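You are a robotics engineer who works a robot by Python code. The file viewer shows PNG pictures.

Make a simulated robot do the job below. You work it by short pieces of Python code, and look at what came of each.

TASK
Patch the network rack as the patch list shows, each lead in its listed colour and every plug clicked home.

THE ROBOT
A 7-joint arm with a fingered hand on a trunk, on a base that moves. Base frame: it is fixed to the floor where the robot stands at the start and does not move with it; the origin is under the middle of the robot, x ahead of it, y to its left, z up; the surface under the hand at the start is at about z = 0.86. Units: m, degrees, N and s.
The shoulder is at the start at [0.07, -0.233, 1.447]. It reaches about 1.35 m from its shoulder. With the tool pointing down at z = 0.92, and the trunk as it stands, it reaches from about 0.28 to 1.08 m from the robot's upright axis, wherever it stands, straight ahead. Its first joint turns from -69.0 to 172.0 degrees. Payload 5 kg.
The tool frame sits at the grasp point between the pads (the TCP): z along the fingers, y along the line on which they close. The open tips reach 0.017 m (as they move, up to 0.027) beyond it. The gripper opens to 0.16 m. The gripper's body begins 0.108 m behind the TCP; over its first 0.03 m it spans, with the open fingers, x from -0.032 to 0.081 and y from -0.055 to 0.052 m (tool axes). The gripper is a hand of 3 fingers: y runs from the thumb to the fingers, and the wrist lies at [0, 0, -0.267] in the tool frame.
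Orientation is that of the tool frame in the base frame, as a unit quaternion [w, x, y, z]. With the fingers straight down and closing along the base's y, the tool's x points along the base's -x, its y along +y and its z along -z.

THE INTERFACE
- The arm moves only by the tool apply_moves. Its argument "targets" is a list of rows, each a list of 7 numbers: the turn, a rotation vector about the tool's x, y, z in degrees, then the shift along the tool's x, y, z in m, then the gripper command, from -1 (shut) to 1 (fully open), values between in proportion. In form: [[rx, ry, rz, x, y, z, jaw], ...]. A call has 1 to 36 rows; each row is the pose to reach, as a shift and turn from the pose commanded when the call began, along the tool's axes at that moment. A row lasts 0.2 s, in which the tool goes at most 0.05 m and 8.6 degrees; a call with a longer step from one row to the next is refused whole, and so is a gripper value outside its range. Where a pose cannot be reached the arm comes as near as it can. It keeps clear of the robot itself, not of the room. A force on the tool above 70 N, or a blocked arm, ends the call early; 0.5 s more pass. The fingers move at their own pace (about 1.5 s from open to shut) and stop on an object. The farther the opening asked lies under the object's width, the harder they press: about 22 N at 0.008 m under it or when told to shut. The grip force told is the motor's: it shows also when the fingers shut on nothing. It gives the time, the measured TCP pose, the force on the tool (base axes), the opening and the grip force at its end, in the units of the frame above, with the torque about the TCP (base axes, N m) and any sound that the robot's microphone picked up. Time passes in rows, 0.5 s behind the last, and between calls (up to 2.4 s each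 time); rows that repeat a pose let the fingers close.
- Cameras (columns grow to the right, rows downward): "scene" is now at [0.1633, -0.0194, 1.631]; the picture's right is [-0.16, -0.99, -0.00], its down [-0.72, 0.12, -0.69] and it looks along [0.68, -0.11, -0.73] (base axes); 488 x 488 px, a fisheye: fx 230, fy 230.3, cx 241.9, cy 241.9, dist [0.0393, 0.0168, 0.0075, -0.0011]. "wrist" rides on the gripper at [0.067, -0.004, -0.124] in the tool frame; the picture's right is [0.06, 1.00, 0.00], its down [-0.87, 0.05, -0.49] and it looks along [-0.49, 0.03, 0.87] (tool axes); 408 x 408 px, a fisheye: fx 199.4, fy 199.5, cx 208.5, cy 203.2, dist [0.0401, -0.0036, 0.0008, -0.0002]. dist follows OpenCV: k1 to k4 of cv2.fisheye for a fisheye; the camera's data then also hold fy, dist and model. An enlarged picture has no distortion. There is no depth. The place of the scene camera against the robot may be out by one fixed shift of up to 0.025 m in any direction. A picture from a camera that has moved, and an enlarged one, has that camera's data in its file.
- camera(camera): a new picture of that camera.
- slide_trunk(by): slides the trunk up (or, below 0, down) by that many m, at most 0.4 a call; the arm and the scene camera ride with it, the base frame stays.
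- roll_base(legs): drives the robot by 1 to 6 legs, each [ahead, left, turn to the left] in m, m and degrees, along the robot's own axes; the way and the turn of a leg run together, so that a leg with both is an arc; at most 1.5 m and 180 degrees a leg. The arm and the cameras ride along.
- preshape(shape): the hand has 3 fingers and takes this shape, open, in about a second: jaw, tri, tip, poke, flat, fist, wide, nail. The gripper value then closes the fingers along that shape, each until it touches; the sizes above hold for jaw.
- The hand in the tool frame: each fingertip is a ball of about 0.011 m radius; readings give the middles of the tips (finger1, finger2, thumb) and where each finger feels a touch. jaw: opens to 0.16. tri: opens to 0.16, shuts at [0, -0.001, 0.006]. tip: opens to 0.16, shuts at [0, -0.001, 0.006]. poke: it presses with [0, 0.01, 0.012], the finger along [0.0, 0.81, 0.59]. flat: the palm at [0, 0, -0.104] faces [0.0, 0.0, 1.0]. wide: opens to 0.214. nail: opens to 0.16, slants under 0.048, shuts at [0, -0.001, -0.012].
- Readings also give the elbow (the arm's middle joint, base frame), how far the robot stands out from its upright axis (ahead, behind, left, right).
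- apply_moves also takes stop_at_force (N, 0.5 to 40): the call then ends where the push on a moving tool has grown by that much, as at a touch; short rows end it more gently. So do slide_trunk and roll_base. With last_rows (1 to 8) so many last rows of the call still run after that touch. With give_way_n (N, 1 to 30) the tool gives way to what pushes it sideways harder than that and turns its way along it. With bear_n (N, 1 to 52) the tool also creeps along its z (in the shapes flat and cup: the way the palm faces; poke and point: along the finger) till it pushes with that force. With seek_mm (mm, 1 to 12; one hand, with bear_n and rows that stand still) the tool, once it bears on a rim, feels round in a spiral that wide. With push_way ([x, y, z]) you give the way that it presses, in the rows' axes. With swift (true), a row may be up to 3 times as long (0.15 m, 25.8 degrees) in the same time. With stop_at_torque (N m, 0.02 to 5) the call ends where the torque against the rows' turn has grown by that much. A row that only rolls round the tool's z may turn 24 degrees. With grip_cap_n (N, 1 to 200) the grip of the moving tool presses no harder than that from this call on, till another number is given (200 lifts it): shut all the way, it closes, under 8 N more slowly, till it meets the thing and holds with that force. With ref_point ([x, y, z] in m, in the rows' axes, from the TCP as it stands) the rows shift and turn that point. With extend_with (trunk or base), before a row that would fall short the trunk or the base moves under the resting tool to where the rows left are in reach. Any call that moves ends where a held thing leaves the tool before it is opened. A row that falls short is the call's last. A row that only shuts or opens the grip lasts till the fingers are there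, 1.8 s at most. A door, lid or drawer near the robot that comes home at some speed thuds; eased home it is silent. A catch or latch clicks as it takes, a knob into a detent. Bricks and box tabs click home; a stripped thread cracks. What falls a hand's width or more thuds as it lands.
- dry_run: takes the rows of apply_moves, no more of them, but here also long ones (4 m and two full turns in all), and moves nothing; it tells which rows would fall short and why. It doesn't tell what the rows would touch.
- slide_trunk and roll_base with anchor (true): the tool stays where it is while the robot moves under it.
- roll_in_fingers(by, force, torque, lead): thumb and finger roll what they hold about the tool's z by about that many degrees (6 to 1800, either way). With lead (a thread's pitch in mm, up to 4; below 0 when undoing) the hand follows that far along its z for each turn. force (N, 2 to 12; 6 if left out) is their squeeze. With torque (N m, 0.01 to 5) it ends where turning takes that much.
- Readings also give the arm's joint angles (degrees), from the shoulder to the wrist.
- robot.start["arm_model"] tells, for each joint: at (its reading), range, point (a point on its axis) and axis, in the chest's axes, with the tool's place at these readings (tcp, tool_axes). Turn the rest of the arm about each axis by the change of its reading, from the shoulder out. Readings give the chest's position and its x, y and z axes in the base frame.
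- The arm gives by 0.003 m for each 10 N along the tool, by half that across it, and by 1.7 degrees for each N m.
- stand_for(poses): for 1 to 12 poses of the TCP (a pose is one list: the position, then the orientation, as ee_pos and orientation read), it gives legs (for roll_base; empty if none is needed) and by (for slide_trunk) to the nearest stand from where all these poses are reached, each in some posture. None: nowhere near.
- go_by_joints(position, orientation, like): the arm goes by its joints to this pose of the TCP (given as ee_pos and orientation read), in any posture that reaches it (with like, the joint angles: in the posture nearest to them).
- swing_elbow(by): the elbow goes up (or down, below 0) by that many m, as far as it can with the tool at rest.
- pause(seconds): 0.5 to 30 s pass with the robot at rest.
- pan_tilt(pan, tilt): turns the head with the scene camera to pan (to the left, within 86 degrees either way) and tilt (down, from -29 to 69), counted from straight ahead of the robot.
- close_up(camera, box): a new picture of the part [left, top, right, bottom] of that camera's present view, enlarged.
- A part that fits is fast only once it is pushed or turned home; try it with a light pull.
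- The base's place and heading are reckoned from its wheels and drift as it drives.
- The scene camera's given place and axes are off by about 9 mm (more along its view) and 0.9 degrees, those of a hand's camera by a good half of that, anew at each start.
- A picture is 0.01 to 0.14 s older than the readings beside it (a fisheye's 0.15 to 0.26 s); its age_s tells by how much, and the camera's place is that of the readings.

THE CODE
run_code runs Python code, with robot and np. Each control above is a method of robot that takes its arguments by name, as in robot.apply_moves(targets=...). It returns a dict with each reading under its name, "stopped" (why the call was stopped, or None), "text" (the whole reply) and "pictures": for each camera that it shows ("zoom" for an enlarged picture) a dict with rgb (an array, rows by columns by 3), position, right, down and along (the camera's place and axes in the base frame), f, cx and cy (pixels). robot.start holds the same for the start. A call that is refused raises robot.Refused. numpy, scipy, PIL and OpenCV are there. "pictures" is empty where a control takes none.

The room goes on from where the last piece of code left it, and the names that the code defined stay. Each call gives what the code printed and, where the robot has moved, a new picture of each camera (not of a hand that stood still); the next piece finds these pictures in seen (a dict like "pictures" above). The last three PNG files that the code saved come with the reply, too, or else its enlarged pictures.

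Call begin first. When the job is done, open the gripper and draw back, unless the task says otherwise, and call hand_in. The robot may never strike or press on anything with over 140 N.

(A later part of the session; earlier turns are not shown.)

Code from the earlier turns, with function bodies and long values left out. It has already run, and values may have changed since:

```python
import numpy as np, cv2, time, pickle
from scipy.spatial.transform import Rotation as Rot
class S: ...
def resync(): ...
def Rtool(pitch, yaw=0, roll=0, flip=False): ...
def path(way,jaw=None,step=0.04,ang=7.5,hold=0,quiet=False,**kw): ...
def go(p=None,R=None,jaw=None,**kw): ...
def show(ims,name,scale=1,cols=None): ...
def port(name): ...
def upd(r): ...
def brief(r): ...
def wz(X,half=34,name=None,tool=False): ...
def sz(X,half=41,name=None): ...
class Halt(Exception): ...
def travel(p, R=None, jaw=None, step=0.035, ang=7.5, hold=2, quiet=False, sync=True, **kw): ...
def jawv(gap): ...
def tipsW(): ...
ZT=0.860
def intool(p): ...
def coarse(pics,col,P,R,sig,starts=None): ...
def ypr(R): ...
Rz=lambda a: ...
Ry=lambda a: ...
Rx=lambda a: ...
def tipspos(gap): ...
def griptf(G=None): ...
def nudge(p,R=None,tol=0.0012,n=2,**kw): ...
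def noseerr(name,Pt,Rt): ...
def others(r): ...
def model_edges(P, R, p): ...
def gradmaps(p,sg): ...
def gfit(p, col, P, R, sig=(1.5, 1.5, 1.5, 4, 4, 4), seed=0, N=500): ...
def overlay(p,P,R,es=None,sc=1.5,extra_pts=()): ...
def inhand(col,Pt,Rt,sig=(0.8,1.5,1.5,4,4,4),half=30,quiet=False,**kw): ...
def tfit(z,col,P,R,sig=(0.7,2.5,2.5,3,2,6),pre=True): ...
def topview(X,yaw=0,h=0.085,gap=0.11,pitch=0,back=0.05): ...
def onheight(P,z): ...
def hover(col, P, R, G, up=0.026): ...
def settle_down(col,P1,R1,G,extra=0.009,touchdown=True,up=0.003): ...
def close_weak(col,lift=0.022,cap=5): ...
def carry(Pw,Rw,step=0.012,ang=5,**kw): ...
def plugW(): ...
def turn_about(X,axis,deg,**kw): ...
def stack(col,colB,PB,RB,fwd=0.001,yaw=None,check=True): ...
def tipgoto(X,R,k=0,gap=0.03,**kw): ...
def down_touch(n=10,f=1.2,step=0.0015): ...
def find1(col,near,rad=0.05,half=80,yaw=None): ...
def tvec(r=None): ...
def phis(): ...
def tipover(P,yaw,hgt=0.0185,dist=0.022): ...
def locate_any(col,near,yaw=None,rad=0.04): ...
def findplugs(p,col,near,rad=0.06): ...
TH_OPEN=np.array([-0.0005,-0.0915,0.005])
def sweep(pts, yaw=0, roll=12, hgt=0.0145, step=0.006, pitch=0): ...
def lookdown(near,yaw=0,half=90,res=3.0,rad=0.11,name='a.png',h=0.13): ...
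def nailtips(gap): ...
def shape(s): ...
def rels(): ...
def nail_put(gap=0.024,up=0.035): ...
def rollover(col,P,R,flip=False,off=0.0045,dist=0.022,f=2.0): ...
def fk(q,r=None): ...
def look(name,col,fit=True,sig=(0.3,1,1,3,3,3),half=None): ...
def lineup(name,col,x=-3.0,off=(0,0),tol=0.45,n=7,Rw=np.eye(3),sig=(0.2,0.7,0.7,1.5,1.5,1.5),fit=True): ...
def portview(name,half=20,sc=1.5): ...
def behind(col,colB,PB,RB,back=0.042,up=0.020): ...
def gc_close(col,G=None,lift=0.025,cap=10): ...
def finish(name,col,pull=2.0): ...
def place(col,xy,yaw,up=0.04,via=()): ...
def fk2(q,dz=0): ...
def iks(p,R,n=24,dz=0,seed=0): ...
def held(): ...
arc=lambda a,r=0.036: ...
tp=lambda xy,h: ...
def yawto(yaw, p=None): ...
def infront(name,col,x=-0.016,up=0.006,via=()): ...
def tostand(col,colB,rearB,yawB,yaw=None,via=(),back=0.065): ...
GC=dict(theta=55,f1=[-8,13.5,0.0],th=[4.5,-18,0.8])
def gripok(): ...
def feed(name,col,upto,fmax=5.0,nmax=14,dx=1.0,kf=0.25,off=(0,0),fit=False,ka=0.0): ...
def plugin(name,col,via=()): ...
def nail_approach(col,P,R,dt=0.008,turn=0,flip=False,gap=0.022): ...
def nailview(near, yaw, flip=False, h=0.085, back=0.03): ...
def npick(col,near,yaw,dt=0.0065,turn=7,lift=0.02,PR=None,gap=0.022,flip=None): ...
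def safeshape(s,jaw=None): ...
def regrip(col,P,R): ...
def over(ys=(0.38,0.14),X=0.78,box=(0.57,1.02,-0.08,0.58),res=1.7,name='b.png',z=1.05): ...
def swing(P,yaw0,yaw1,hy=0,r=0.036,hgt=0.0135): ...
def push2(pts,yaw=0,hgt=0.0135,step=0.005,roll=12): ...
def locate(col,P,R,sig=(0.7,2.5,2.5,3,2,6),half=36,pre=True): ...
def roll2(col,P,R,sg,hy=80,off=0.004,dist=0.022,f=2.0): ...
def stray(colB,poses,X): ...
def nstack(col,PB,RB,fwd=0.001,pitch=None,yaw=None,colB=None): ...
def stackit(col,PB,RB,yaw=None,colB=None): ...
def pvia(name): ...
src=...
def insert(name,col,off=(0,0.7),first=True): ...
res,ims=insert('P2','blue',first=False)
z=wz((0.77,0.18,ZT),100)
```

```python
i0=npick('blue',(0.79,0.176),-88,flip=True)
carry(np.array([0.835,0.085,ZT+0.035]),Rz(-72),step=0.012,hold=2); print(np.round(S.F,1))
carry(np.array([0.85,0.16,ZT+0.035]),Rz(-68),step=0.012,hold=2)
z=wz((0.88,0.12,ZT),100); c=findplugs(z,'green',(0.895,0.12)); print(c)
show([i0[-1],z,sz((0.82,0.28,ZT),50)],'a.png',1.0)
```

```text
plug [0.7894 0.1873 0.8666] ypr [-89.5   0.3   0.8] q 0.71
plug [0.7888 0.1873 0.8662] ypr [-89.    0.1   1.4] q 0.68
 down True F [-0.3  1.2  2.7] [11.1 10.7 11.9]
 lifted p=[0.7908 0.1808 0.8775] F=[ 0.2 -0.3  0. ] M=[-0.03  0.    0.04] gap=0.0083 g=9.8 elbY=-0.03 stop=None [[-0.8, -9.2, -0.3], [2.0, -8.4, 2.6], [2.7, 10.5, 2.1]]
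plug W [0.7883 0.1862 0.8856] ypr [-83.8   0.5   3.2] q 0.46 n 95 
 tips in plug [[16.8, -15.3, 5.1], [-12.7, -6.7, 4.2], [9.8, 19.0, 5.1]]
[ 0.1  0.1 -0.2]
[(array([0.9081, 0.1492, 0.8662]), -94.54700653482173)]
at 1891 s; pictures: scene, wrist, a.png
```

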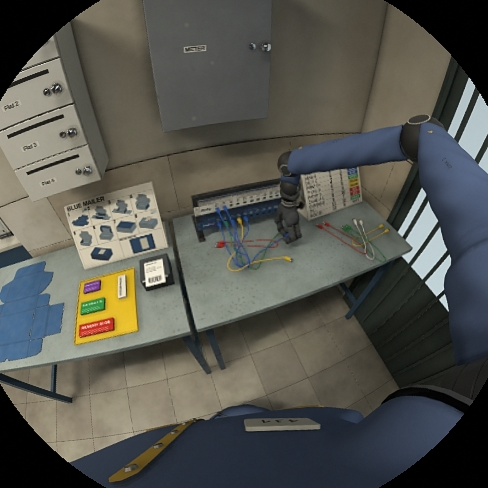

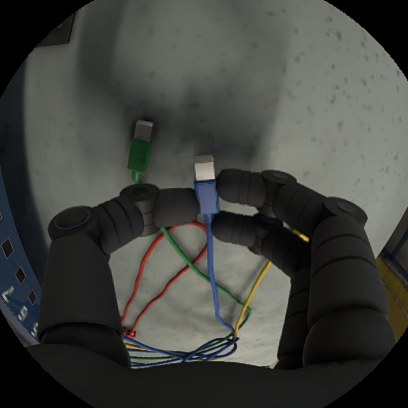

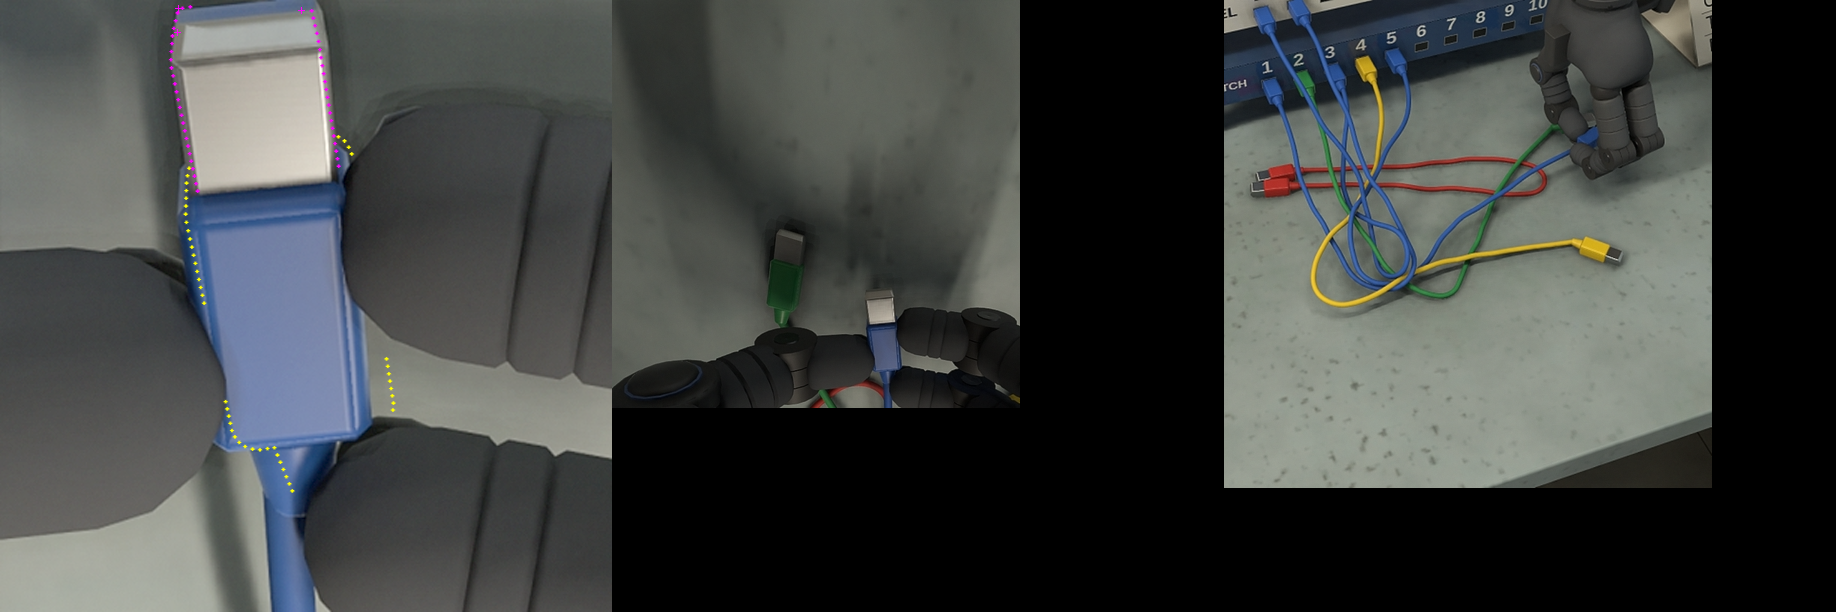

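```python
src='''
def nailfit(col):
    flip=(S.Rt[:,0]@[1,0,0])>0; c=[]
    Rt0=Rtool(0,yaw=-7 if flip else 7,flip=flip).T; m=(S.tips[0]+S.tips[1])/4+S.tips[2]/2
    Pt0=m-Rt0@np.array([0.0065,0.0015 if flip else -0.0015,0.0047])
    z=wz(Pt0+Rt0@[0.010,0,0],42,tool=True); q=intool(z)
    for Pt,Rt,sd in [(S.Pt,S.Rt,0),(Pt0,Rt0,1)]:
        P2,R2,inf=gfit(q,col,Pt,Rt,(0.6,1.5,1.5,3,3,3),seed=sd); c.append((inf['q'],P2,R2,inf))
    _,S.Pt,S.Rt,S.fit=max(c,key=lambda a:a[0]); print(' in hand',ypr(S.R@S.Rt),'q',np.round([a[0] for a in c],2),np.round((S.tips-S.Pt)@S.Rt*1000,1).tolist())
    return overlay(q,S.Pt,S.Rt)
def tostand(col,colB,rearB,yawB,yaw=None,via=(),back=None):
    y=float(np.clip(yawB,-64,45)) if yaw is None else yaw; flip=(S.Rt[:,0]@[1,0,0])>0
    if back is None: back=0.04 if flip else 0.068
    for v in via: carry(np.array(v[:3]),Rz(v[3]),step=0.015,hold=0)
    carry(np.array([rearB[0],rearB[1],ZT+0.028])-Rz(y)@[back,0,0],Rz(y),step=0.015)
    if not held(): raise Halt('plug lost')
    im=nailfit(col)
    PB,RB,im2=locate_any(colB,np.array([rearB[0],rearB[1],0])+Rz(yawB)@[0.011,0,0],yawB,rad=0.035); S.ped=(PB,RB)
    return PB,RB,[im,im2]
'''
open('h58.py','w').write(src); exec(src)
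nailfit('blue')
PB,RB,i1=tostand('blue','green',(0.908,0.149),-88,yaw=-62)
show(i1+[wz(plugW()[0],120)],'a.png',0.9)
```

```text
in hand [-72.8  -1.6  -3.1] q [0.56 0.57] [[18.5, -16.2, 4.4], [-11.5, -10.0, 4.5], [8.8, 17.4, 6.4]]
 in hand [-62.3   1.4   0.7] q [0.6 0.6] [[18.6, -16.1, 5.0], [-11.4, -10.1, 4.3], [8.7, 17.4, 6.3]]
plug [0.906  0.1524 0.866 ] ypr [-90.5  -2.9   0.4] q 0.80
at 1892 s; pictures: scene, wrist, a.png
```

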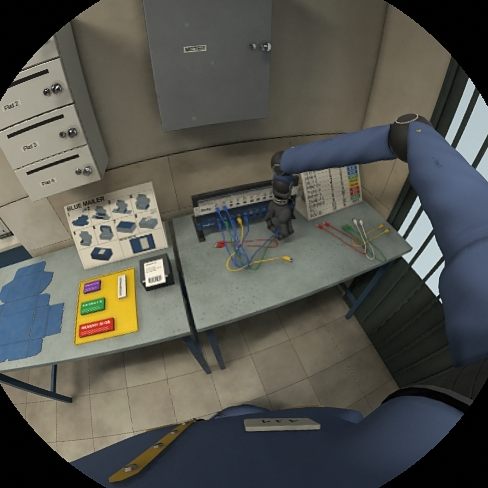

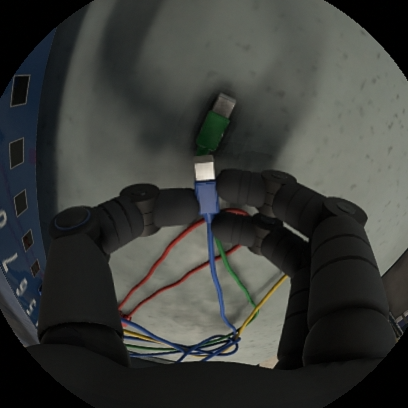

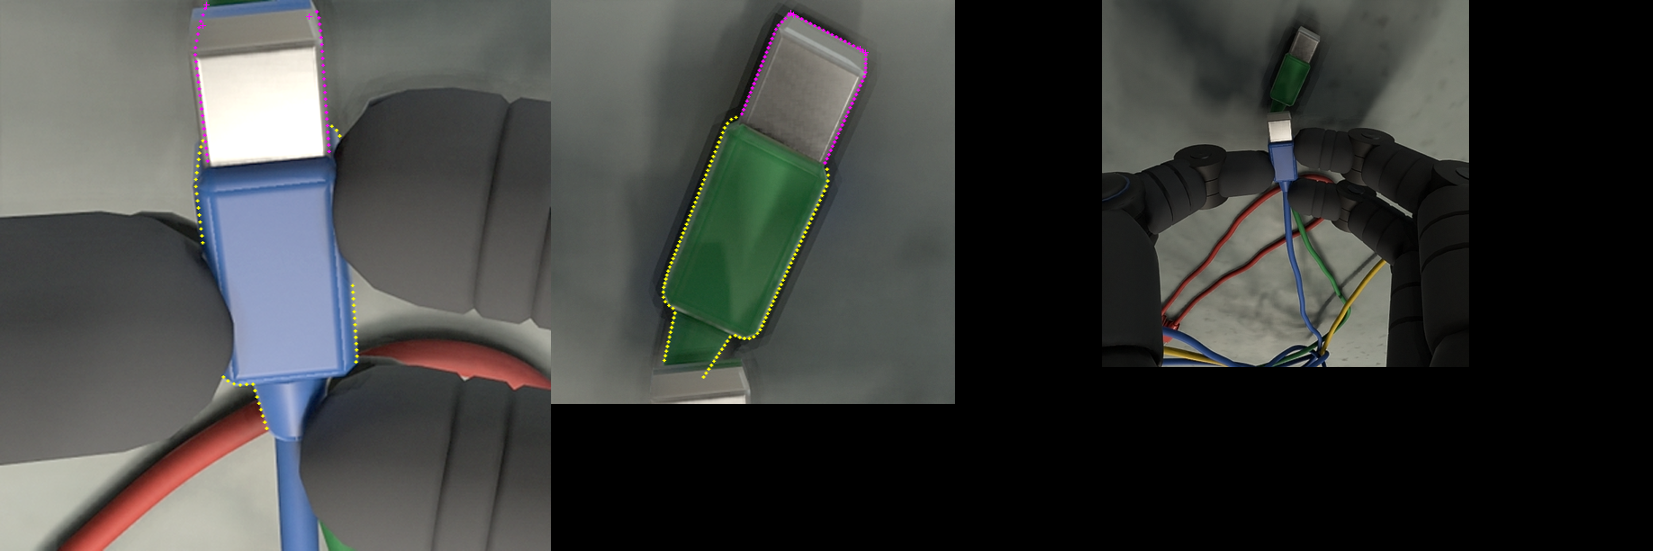

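```python
P,R,i2=nstack('blue',PB,RB,yaw=-63,colB='green',pitch=0)
if S.q>0.45 and abs(ypr(R)[2])<12:
    i3=regrip('blue',P,R); show(i2+i3,'c.png',0.6,4)
    res=plugin('P3','blue',via=pvia('P3'))
    if res=='done': over(z=1.10)
else: show(i2,'a.png')
```

```text
stray 0 mm2
 down True F [ 0.5 -0.5  4. ] plug [-0.4  0.7 -0.2]
plug [0.8984 0.1496 0.8795] ypr [-68.1   0.7   2. ] q 0.22
plug [0.898  0.151  0.8809] ypr [-70.9   1.    3. ] q 0.30
 on top [-3.4  0.8  2.9]
at 1902 s; pictures: scene, wrist, a.png
```

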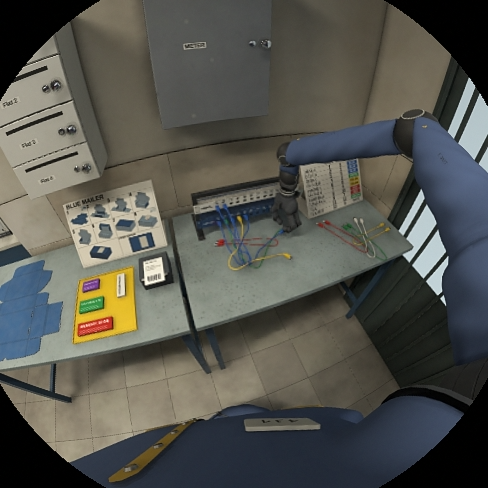

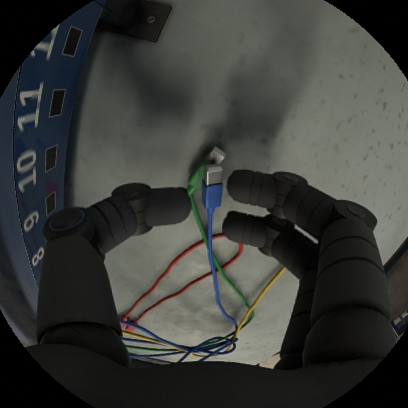

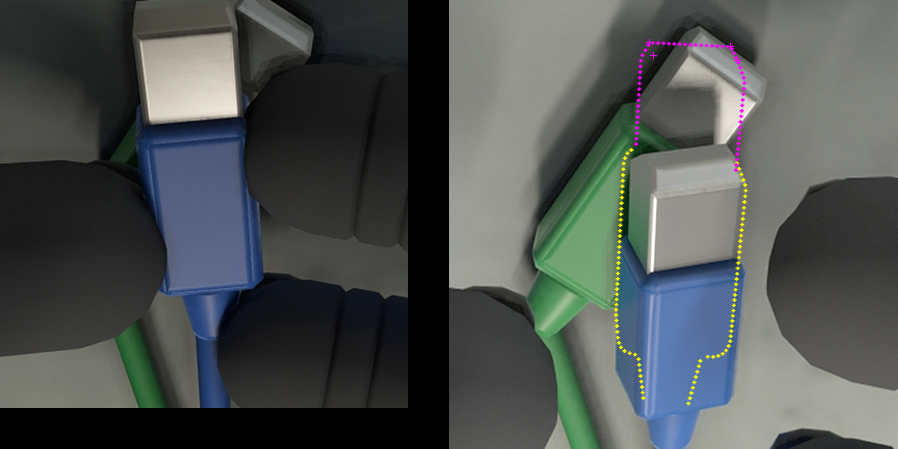

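```python
src='''
def fit2(col,P0,yaw,zs,pitches=(0,-18),rolls=(-30,0,30)):
    best=[]
    for pt in pitches:
        for roll in rolls:
            Pc,Rc,sc=coarse(zs,col,np.array(P0,float),Rz(yaw)@Ry(pt)@Rx(roll),(4,4,4,6,8,8)); qs=[]; Rs=[]; O=[]; D=[]
            for z in zs:
                P2,R2,inf=gfit(z,col,Pc,Rc,(1.0,1.2,1.2,4,4,4)); qs.append(inf['q']); Rs.append(R2); c=P2+R2@[0.008,0,0]; O.append(z['position']); D.append((c-z['position'])/np.linalg.norm(c-z['position']))
            R=Rot.from_matrix(Rs).mean().as_matrix(); A=sum(np.eye(3)-np.outer(d,d) for d in D); b=sum((np.eye(3)-np.outer(d,d))@o for d,o in zip(D,O)); P=np.linalg.solve(A,b)-R@[0.008,0,0]
            dis=np.degrees(Rot.from_matrix(Rs[0].T@Rs[-1]).magnitude()); best.append((sum(qs)-0.01*dis,P,R,qs,dis))
    _,P,R,qs,dis=max(best,key=lambda b:b[0]); print('two views',np.round(P,4),ypr(R),np.round(qs,2),'apart %.0f deg'%dis); return P,R
'''
open('h59.py','w').write(src); exec(src)
P0=np.array([0.891,0.163,ZT+0.010])
go(S.cp+[-0.012,0.015,0.02],hold=2,step=0.01,quiet=True); za=wz(P0+Rz(-68)@[0.012,0,0],42)
safeshape('tip',jawv(0.05)); yawto(-50); gp,gR,gap=griptf(GC); travel(S.p,Rtool(0,yaw=-50),quiet=True,hold=0)
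travel(P0+Rz(-64)@gp+[0,0,0.06],Rz(-64)@gR,quiet=True,hold=0); travel(P0+Rz(-64)@gp+[0,0,0.04],Rz(-64)@gR,quiet=True); zb=wz(P0+Rz(-68)@[0.012,0,0],36)
P,R=fit2('blue',P0,-68,[za,zb]); show([overlay(za,P,R,sc=1.2),overlay(zb,P,R,sc=1.2)],'a.png')
```

```text
two views [0.893  0.1611 0.8725] [-69.2 -12.3  17.6] [0.68 0.58] apart 0 deg
at 1919 s; pictures: scene, wrist, a.png
```

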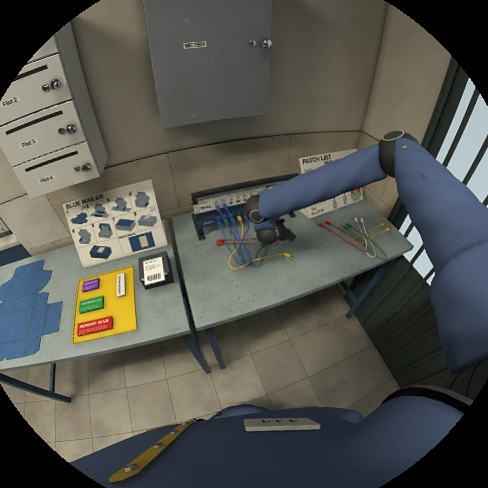

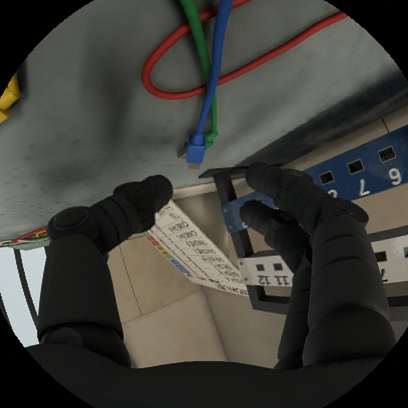

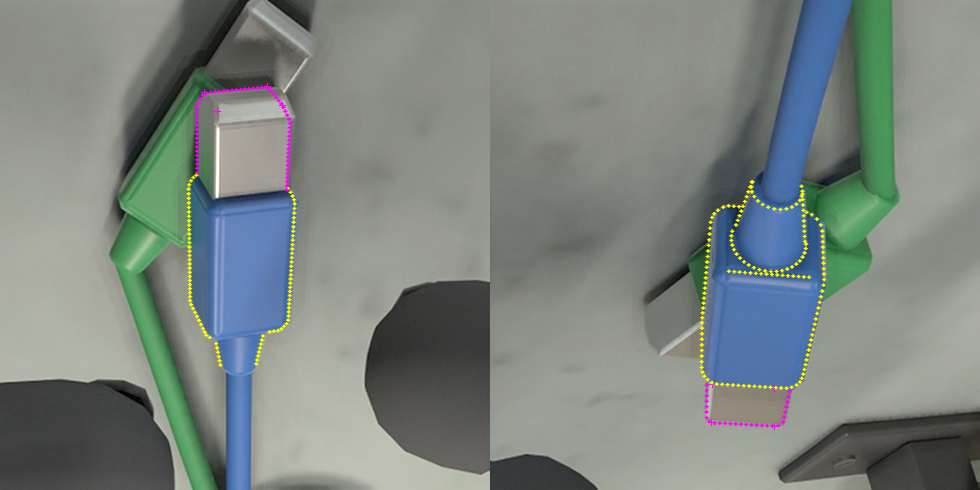

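```python
src='''
def gc_low(col,P,R,hroll=-4,hpitch=-2,ymin=-66):
    gp,gR,gap=griptf(GC); Rh=Rz(max(ypr(R)[0],ymin))@Ry(hpitch)@Rx(hroll)@gR
    mid=(np.array(GC['f1'])+np.array(GC['th']))/2000; t=tipspos(gap+0.009); tm=(t[0]+t[2])/2
    tgt=P+R@mid-Rh@tm
    travel(tgt+[0,0,0.02],Rh,jaw=jawv(gap+0.010),quiet=True,step=0.01)
    Pt,Rt,im0,z=inhand(col,S.R.T@(P-S.p),S.R.T@R,sig=(0.7,2,2,3,3,3),quiet=True); P,R=S.p+S.R@Pt,S.R@Rt; tgt=P+R@mid-Rh@tm
    resync(); go(tgt+[0,0,0.006],Rh,step=0.004,hold=2,quiet=True)
    for i in range(6):
        S.Pt,S.Rt,im,z=inhand(col,S.R.T@(P-S.p),S.R.T@R,sig=(0.3,1.5,1.5,3,3,3),quiet=True); P,R=plugW(); have=(S.tips-S.Pt)@S.Rt; d=mid-(have[0]+have[2])/2
        print(np.round(have[[0,2]]*1000,1).tolist(),ypr(R),np.round(S.F,1),np.round((tipsW()[[0,2],2]-ZT)*1000,1),'q %.2f'%S.fit['q'])
        if np.abs(d).max()<0.001 or S.F[2]>2.5: break
        go(S.cp+R@np.clip(d,-0.002,0.002),hold=2,quiet=True)
    return [im0,im]
def gc_shut(col,lift=0.012):
    r=go(jaw=jawv(0.001),hold=4,grip_cap_n=10,quiet=True); print(' shut',brief(r),rels())
    S.Pt,S.Rt,im1,z=inhand(col,S.Pt,S.Rt,sig=(0.5,2,2,8,6,6),quiet=True); S.Pt,S.Rt,im1,z=inhand(col,S.Pt,S.Rt,sig=(0.5,2,2,6,5,5))
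    r=go(S.cp+[0,0,lift],step=0.006,hold=2,quiet=True); print(' lifted',brief(r),rels())
    S.Pt,S.Rt,im2,z=inhand(col,S.Pt,S.Rt,sig=(0.5,2,2,5,5,5)); print(gripok()); return [im1,im2]
'''
open('h60.py','w').write(src); exec(src)
ims=gc_low('blue',P,R); show(ims,'a.png')
```

```text
[[-4.8, 16.6, -1.7], [9.4, -21.4, 9.9]] [-68.9 -12.   17.9] [-0.4 -0.1  0.4] [16.3 18.6] q 0.63
[[-7.5, 13.9, -3.5], [4.8, -25.8, 4.0]] [-66.3 -13.4  11.5] [ 0.1 -0.1  0.7] [13.4 15.7] q 0.31
[[-6.0, 15.7, -0.0], [5.7, -26.7, -1.4]] [-65.4 -15.1  -1.9] [-0.2 -0.2  0.6] [14.3 17.3] q 0.50
[[-7.1, 15.9, 0.6], [6.4, -25.9, 1.4]] [-68.2 -15.6   2. ] [-0.5  0.1  1.1] [15.3 18.3] q 0.60
[[-9.5, 19.1, 2.2], [5.7, -20.6, 2.9]] [-69.1 -13.3   1.6] [ 0.3 -0.4  0.2] [13.4 16.5] q 0.17
[[-7.7, 18.5, 5.1], [8.8, -22.1, 6.6]] [-73.   -8.9   2.6] [-0.8  0.7  3. ] [13.1 15.4] q 0.22
at 1932 s; pictures: scene, wrist, a.png
```

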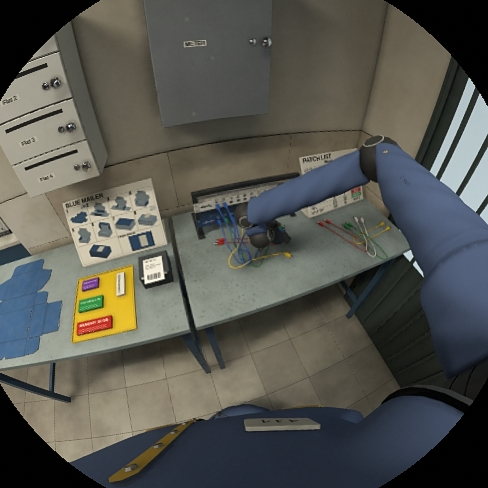

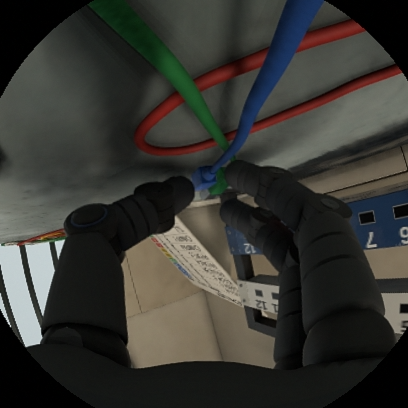

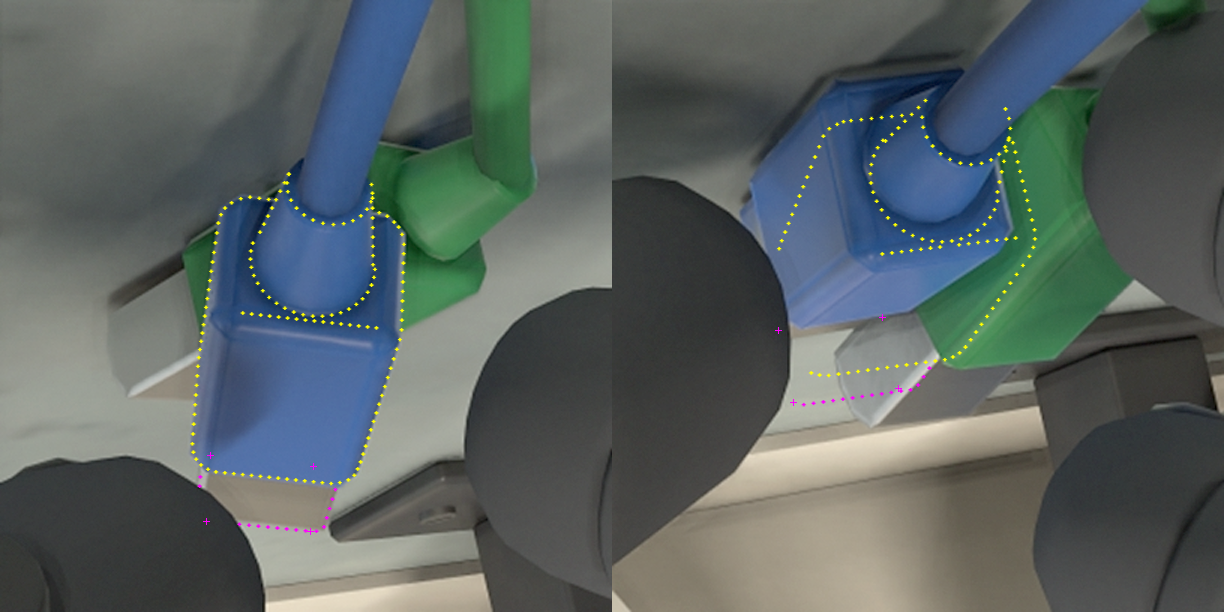

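```python
go(S.cp+[-0.005,0.01,0.04],step=0.008,quiet=True); travel([0.84,0.2,1.0],Rtool(0,yaw=-50),quiet=True)
im=lookdown((0.86,0.19),res=3.2)
```

```text
at 1938 s; pictures: scene, wrist, a.png
```

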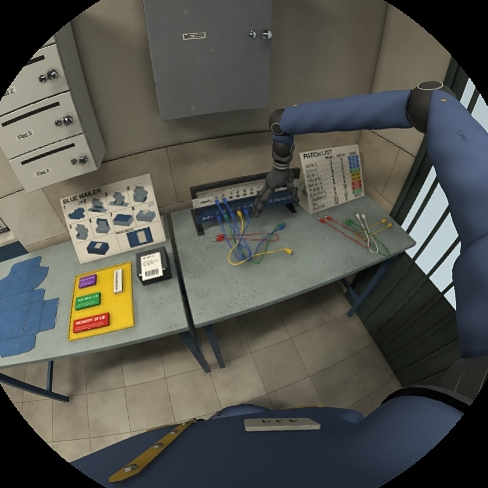

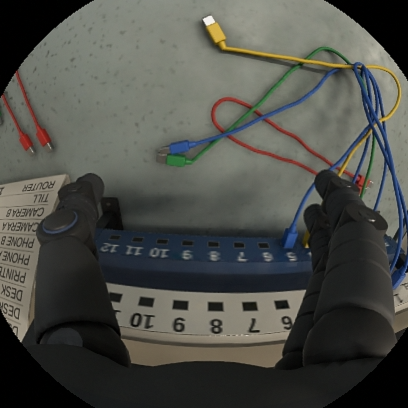

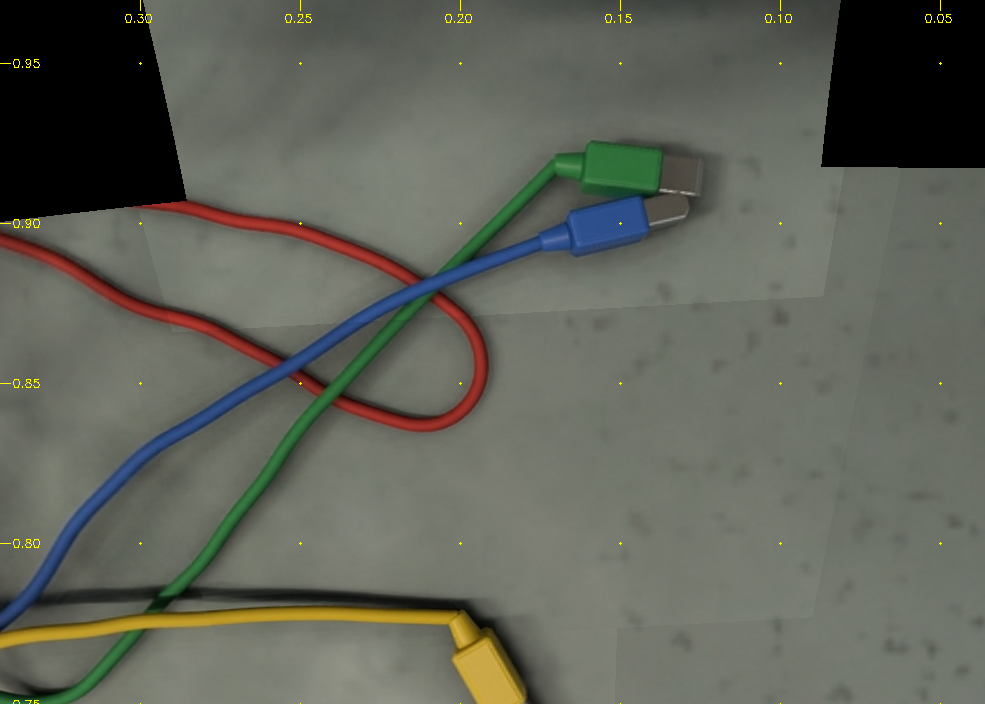

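```python
P,R,im=locate_any('blue',(0.899,0.154),-75,rad=0.03); PG,RG,img=locate_any('green',(0.916,0.149),-95,rad=0.03)
c=roll2('blue',P,R,-1)
Rl=Rz(ypr(R)[0]); a=P+Rl@[-0.003,0.006,0]; b=P+Rl@[-0.003,-0.056,0]
push2([a[:2],b[:2]],yaw=80,step=0.005)
Rg=Rz(-90); a=PG+Rg@[-0.012,0.022,0]; b=PG+Rg@[-0.012,-0.014,0]
push2([a[:2],b[:2]],yaw=80,step=0.004)
im=lookdown((0.86,0.17),res=3.0)
```

```text
plug [0.8962 0.1667 0.8665] ypr [-76.6   1.9  88.9] q 0.57
plug [0.9177 0.1624 0.866 ] ypr [-95.    3.4   2.5] q 0.51
 press True [11.3 -4.2 17. ] [None, None, [0.4, -2.6, 9.1]] [-0.  -1.1  2.1]
  [-0.1 -0.4  2.7] [ 0.2 -0.7  0.2]
 push [-2.7  3.  14.8] [0.8429 0.1582 0.8746] [ 1.4 -0.1  2.9] None
 push [0.7 0.5 0.5] [0.904  0.1713 0.8729] [-0.   0.1 -0.2] None
at 1972 s; pictures: scene, wrist, a.png
```

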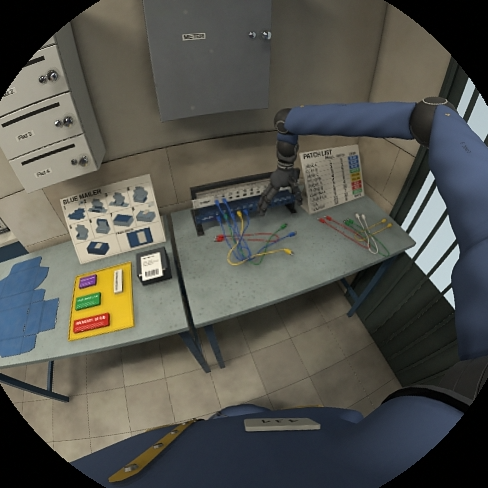

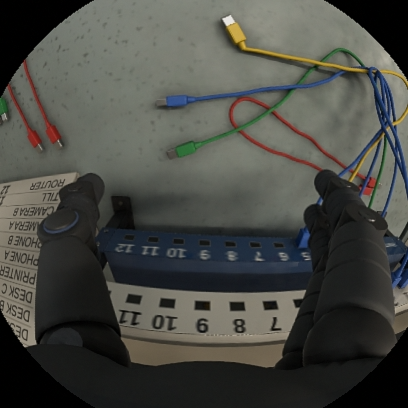

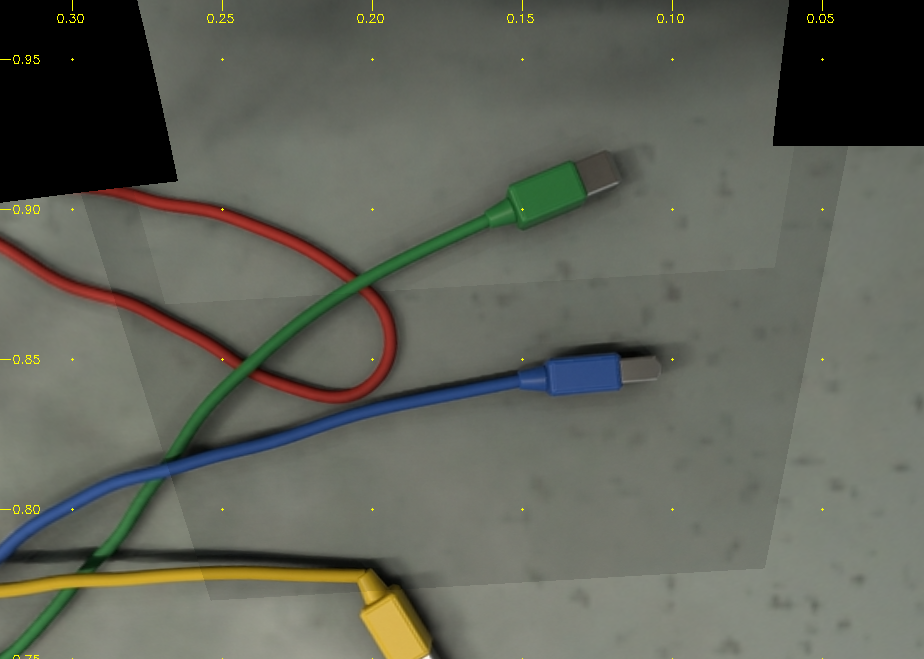

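```python
src='''
def push2(pts,yaw=0,hgt=0.0135,step=0.005,roll=12,fmax=3.5):
    Rw=Rtool(0,yaw=yaw)@Rx(-roll)
    if (Rw@[0,1,0])[2]<0: Rw=Rtool(0,yaw=yaw)@Rx(roll)
    tp=lambda xy,h: np.array([xy[0],xy[1],ZT+h])-Rw@TH_OPEN
    if S.p[2]<ZT+0.06: travel([S.p[0],S.p[1],ZT+0.07],quiet=True,hold=0)
    safeshape('tip'); yawto(yaw); travel(tp(pts[0],0.12),Rw,jaw=1,quiet=True,hold=0); travel(tp(pts[0],0.05),Rw,quiet=True); nudge(tp(pts[0],0.028),Rw)
    for h in np.linspace(0.023,hgt,4):
        r=go(tp(pts[0],h),step=0.005,hold=1,quiet=True); a=np.round(S.F,1)
        if S.F[2]>fmax:
            if h>hgt+0.002: go(S.cp+[0,0,0.04],step=0.012,quiet=True); raise Halt('thumb landed on something')
            hgt+=0.001
    r=path([(tp(q,hgt),None) for q in pts[1:]],step=step,hold=2,quiet=True); print(' push',a,np.round(tipsW()[2],4),np.round(S.F,1),r['stopped'])
    go(S.cp+[0,0,0.045],step=0.012,quiet=True)
'''
open('h61.py','w').write(src); exec(src)
P,R,im=locate_any('blue',(0.845,0.13),-86,rad=0.03)
c=roll2('blue',P,R,-1)
upd(robot.pause(seconds=5)); resync()
nailview(c,-86,flip=True,h=0.075); P,R,im=locate_any('blue',c,-86,rad=0.03); show([im,wz(P,110)],'a.png')
```

```text
plug [0.8443 0.1423 0.865 ] ypr [-84.8   0.8  89.7] q 0.60
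 press True [11.6 -3.1 17. ] [None, None, [0.5, -4.8, 9.5]] [-0.8  0.5  2.3]
  [0.6 0.3 2.7] [ 1.1 -0.3  0. ]
plug [0.8474 0.1454 0.8659] ypr [-86.    0.7  93.1] q 0.61
at 1999 s; pictures: scene, wrist, a.png
```

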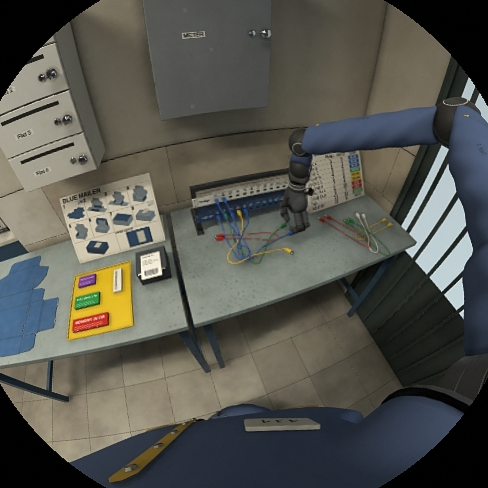

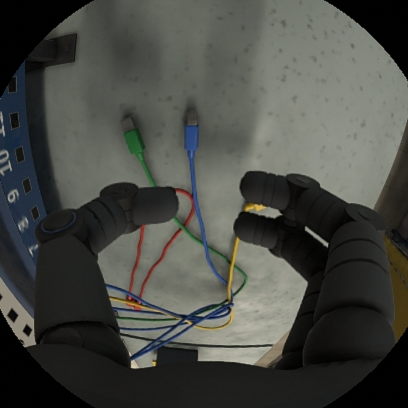

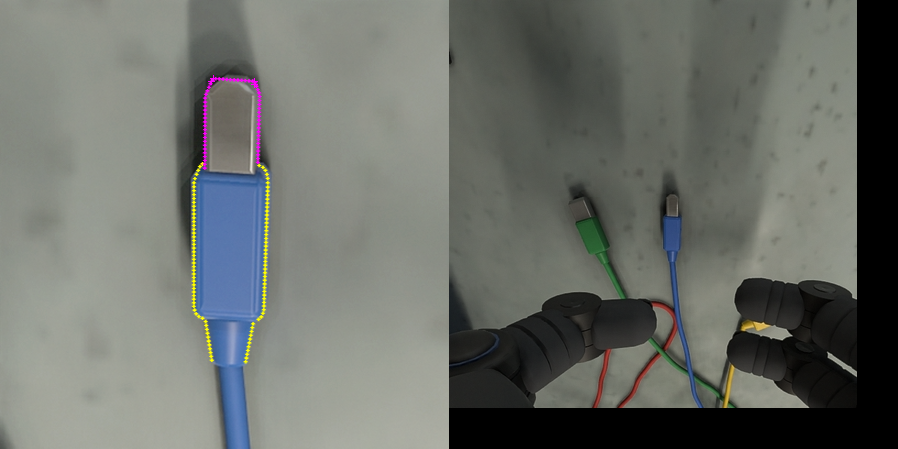

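```python
c=roll2('blue',P,R,+1)
upd(robot.pause(seconds=5)); resync()
nailview(c,-86,flip=True,h=0.075); P,R,im=locate_any('blue',c,-86,rad=0.03); show([im,wz(P,110)],'a.png')
```

```text
press True [12.4  5.4 15.8] [None, None, [-0.5, -2.0, 9.6]] [-0.3  0.3  2.4]
  [ 0.5 -0.4  1.6] [-0.7  0.4  0.3]
plug [0.8463 0.1451 0.8667] ypr [-87.1  -0.7  88.8] q 0.64
at 2026 s; pictures: scene, wrist, a.png
```

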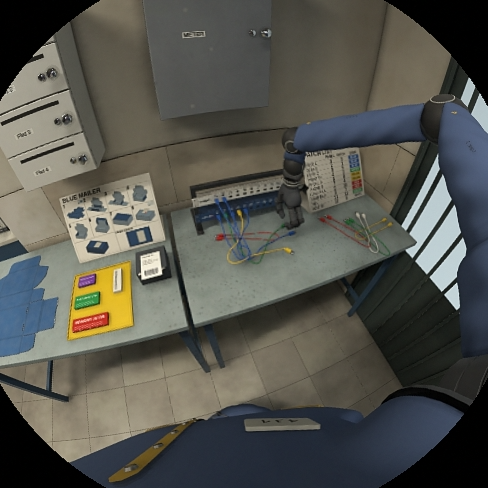

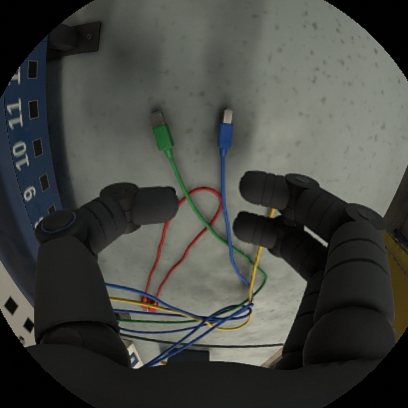

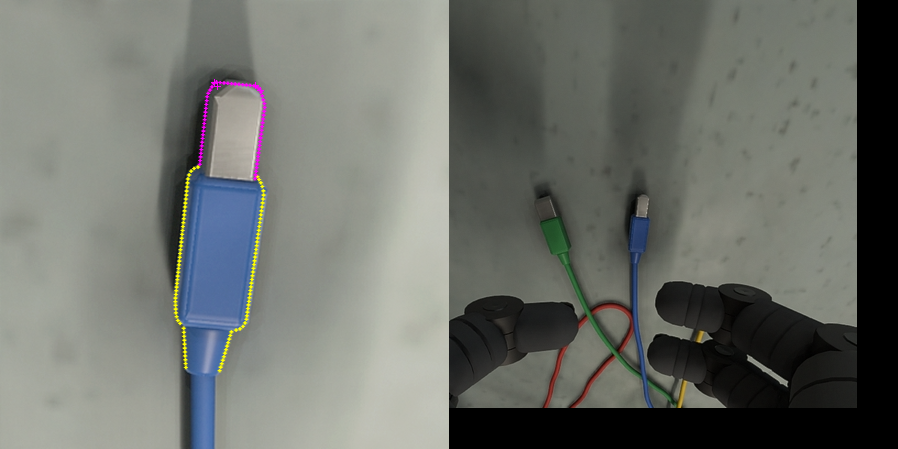

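```python
Rl=Rz(ypr(R)[0]); a=P+Rl@[-0.024,0.019,0]; b=P+Rl@[-0.026,-0.024,0]
push2([a[:2],b[:2]],yaw=80,step=0.004,hgt=0.0125)
nailview((0.835,0.14),-60,flip=True,h=0.075); P,R,im=locate_any('blue',(0.83,0.135),-40,rad=0.035); show([im,wz(P,110)],'a.png')
```

```text
push [-0.2 -0.6 -0.6] [0.8212 0.1696 0.872 ] [ 0.1  0.1 -0.2] None
plug [0.8103 0.1451 0.8664] ypr [-89.2  -1.7  90.5] q 0.65
at 2046 s; pictures: scene, wrist, a.png
```

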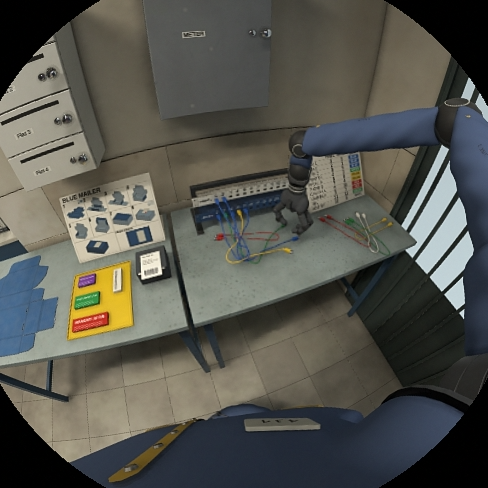

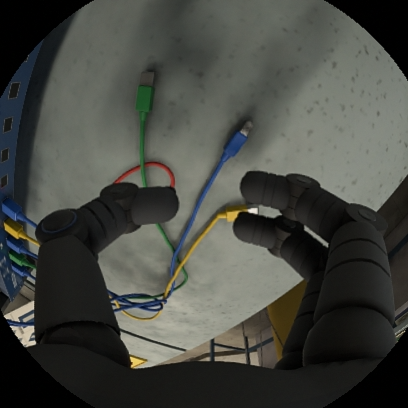

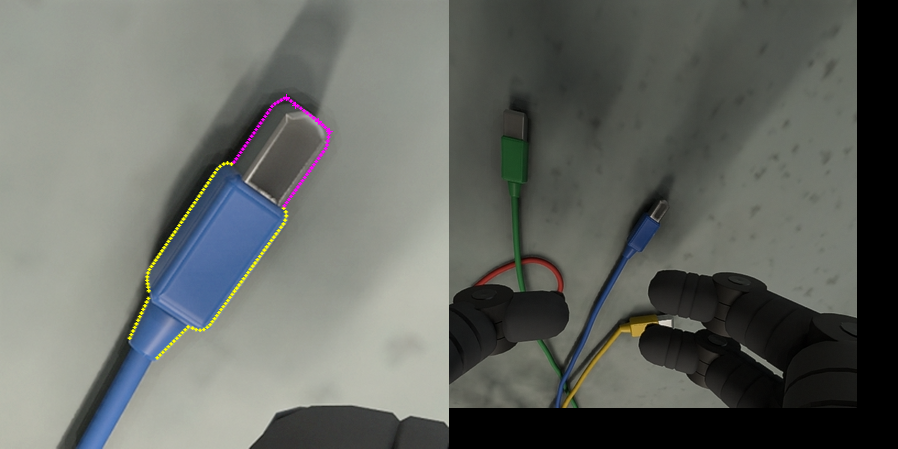

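```python
import time; t0=time.time()
go(S.cp+[0,0,0.08],quiet=True)
upd(robot.pause(seconds=30)); upd(robot.pause(seconds=30)); resync(); print(time.time()-t0)
Rl=Rz(ypr(R)[0]); a=P+Rl@[-0.024,-0.017,0]; b=P+Rl@[-0.026,0.022,0]
push2([a[:2],b[:2]],yaw=80,step=0.004,hgt=0.0125)
nailview((0.835,0.14),-80,flip=True,h=0.075); P,R,im=locate_any('blue',(0.832,0.137),-120,rad=0.035); show([im,wz(P,110)],'a.png')
```

```text
61.695873737335205
 push [-0.6  0.3  0.8] [0.8324 0.1717 0.8704] [-0.4 -0.   1.2] None
plug [0.8493 0.1543 0.8665] ypr [-82.8   1.5  91.7] q 0.64
at 2125 s; pictures: scene, wrist, a.png
```

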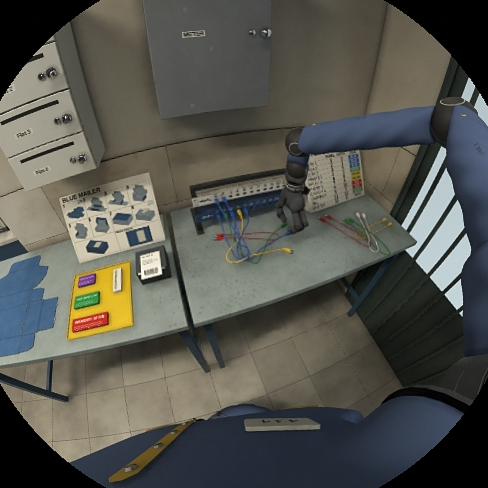

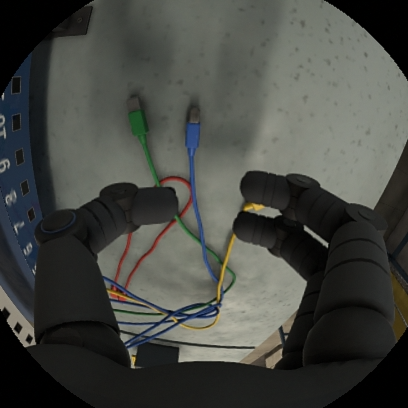

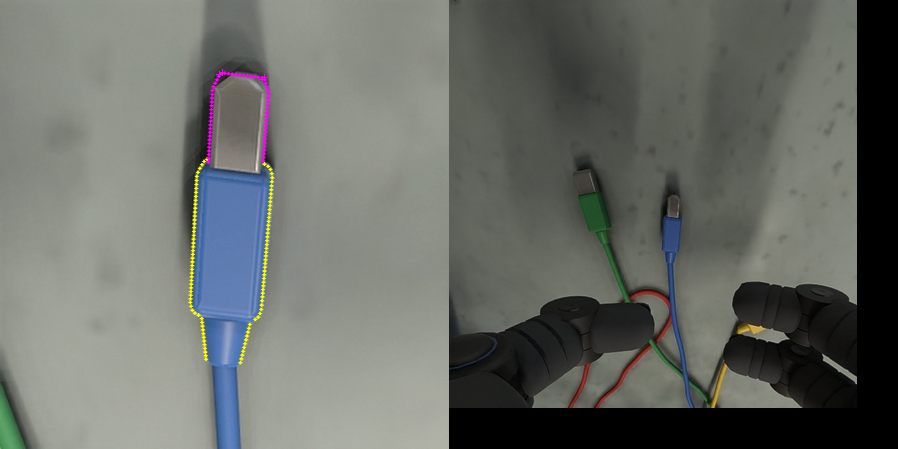

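```python
sg=-1; Rl=Rz(ypr(R)[0]); Rw=Rtool(0,yaw=80)@Rx(-12)
if (Rw@[0,1,0])[2]<0: Rw=Rtool(0,yaw=80)@Rx(12)
C=np.array([P[0],P[1],ZT])+Rl@[0.012,sg*0.003,0]; tp=lambda h: C+[0,0,h]-Rw@TH_OPEN
safeshape('tip'); yawto(80); travel(tp(0.11),Rw,jaw=1,quiet=True,hold=0); travel(tp(0.06),Rw,quiet=True); nudge(tp(0.04),Rw,tol=0.001,n=2)
resync(); go(tp(0.029),step=0.005,hold=1,quiet=True); ok=down_touch(8,2.0,0.001); ims=[]
for k in range(4):
    r=go(S.cp+Rl@[0,sg*0.004,0.0]+[0,0,[0.0005,0,-0.001,-0.0012][k]],step=0.002,hold=1,quiet=True); print(np.round(Rl.T@(tipsW()[2]-P)*1000,1),np.round(S.F,1),rels()[2]); ims.append(sz(P+Rl@[0.012,-0.008,0],12)['rgb'])
ims.append(wz(P+Rl@[0.012,-0.008,0],40)['rgb'])
show(ims,'a.png',0.75,5)
```

```text
[12.3 -4.8 16. ] [1.7 0.1 2.9] [-0.7, -7.0, 9.0]
[ 12.  -10.9  17.5] [-0.  -0.6  1.6] [-1.3, -10.4, 9.3]
[ 12.4 -11.1  17. ] [0.4 0.4 1.8] [-2.1, -10.5, 8.2]
[ 13.9 -17.3  16.8] [-1.3 -0.1  5.4] [-8.2, -10.8, 8.7]
at 2140 s; pictures: scene, wrist, a.png
```

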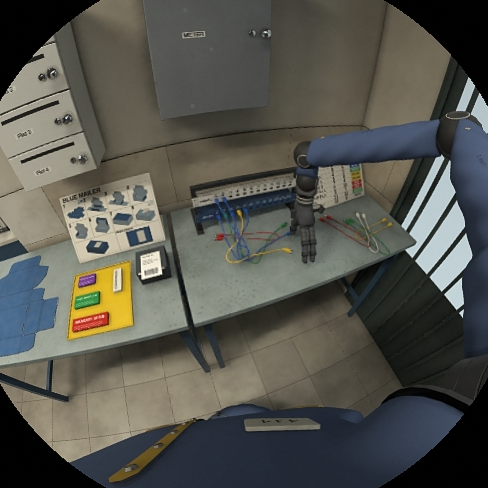

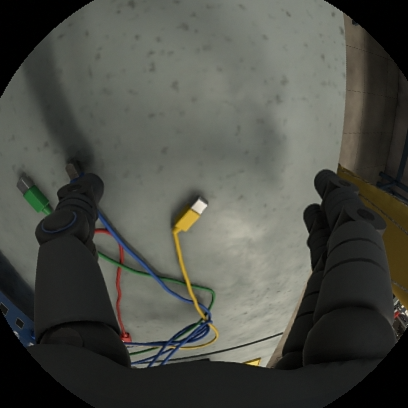

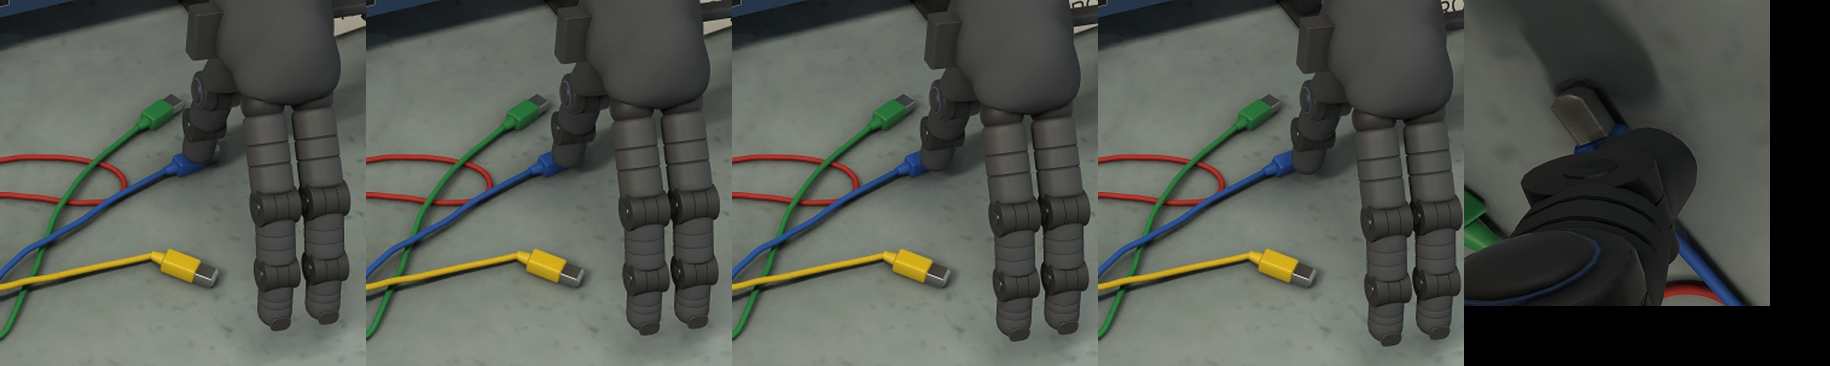

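```python
def crop(im,f=0.35,sc=3):
    n=im.shape[0]; a=int(n*(0.5-f/2)); return cv2.resize(im[a:n-a,a:n-a],None,fx=sc,fy=sc,interpolation=cv2.INTER_CUBIC)
ims=[wz(P+Rl@[0.028,-0.008,0],34)['rgb']]
for k in range(2):
    r=go(S.cp+Rl@[0,sg*0.004,0.0]+[0,0,-0.0005],step=0.002,hold=2,quiet=True); print(np.round(Rl.T@(tipsW()[2]-P)*1000,1),np.round(S.F,1),rels()[2]); ims.append(wz(P+Rl@[0.028,-0.008,0],34)['rgb'])
ims.append(crop(sz(P+Rl@[0.012,-0.008,0],12)['rgb'],0.28))
show(ims,'a.png',1.1,4)
```

```text
[ 12.9 -22.8  13.7] [-0.3  0.  -0.1] None
[ 11.7 -26.2  11.6] [-0.1  0.  -0.2] None
at 2143 s; pictures: scene, wrist, a.png
```

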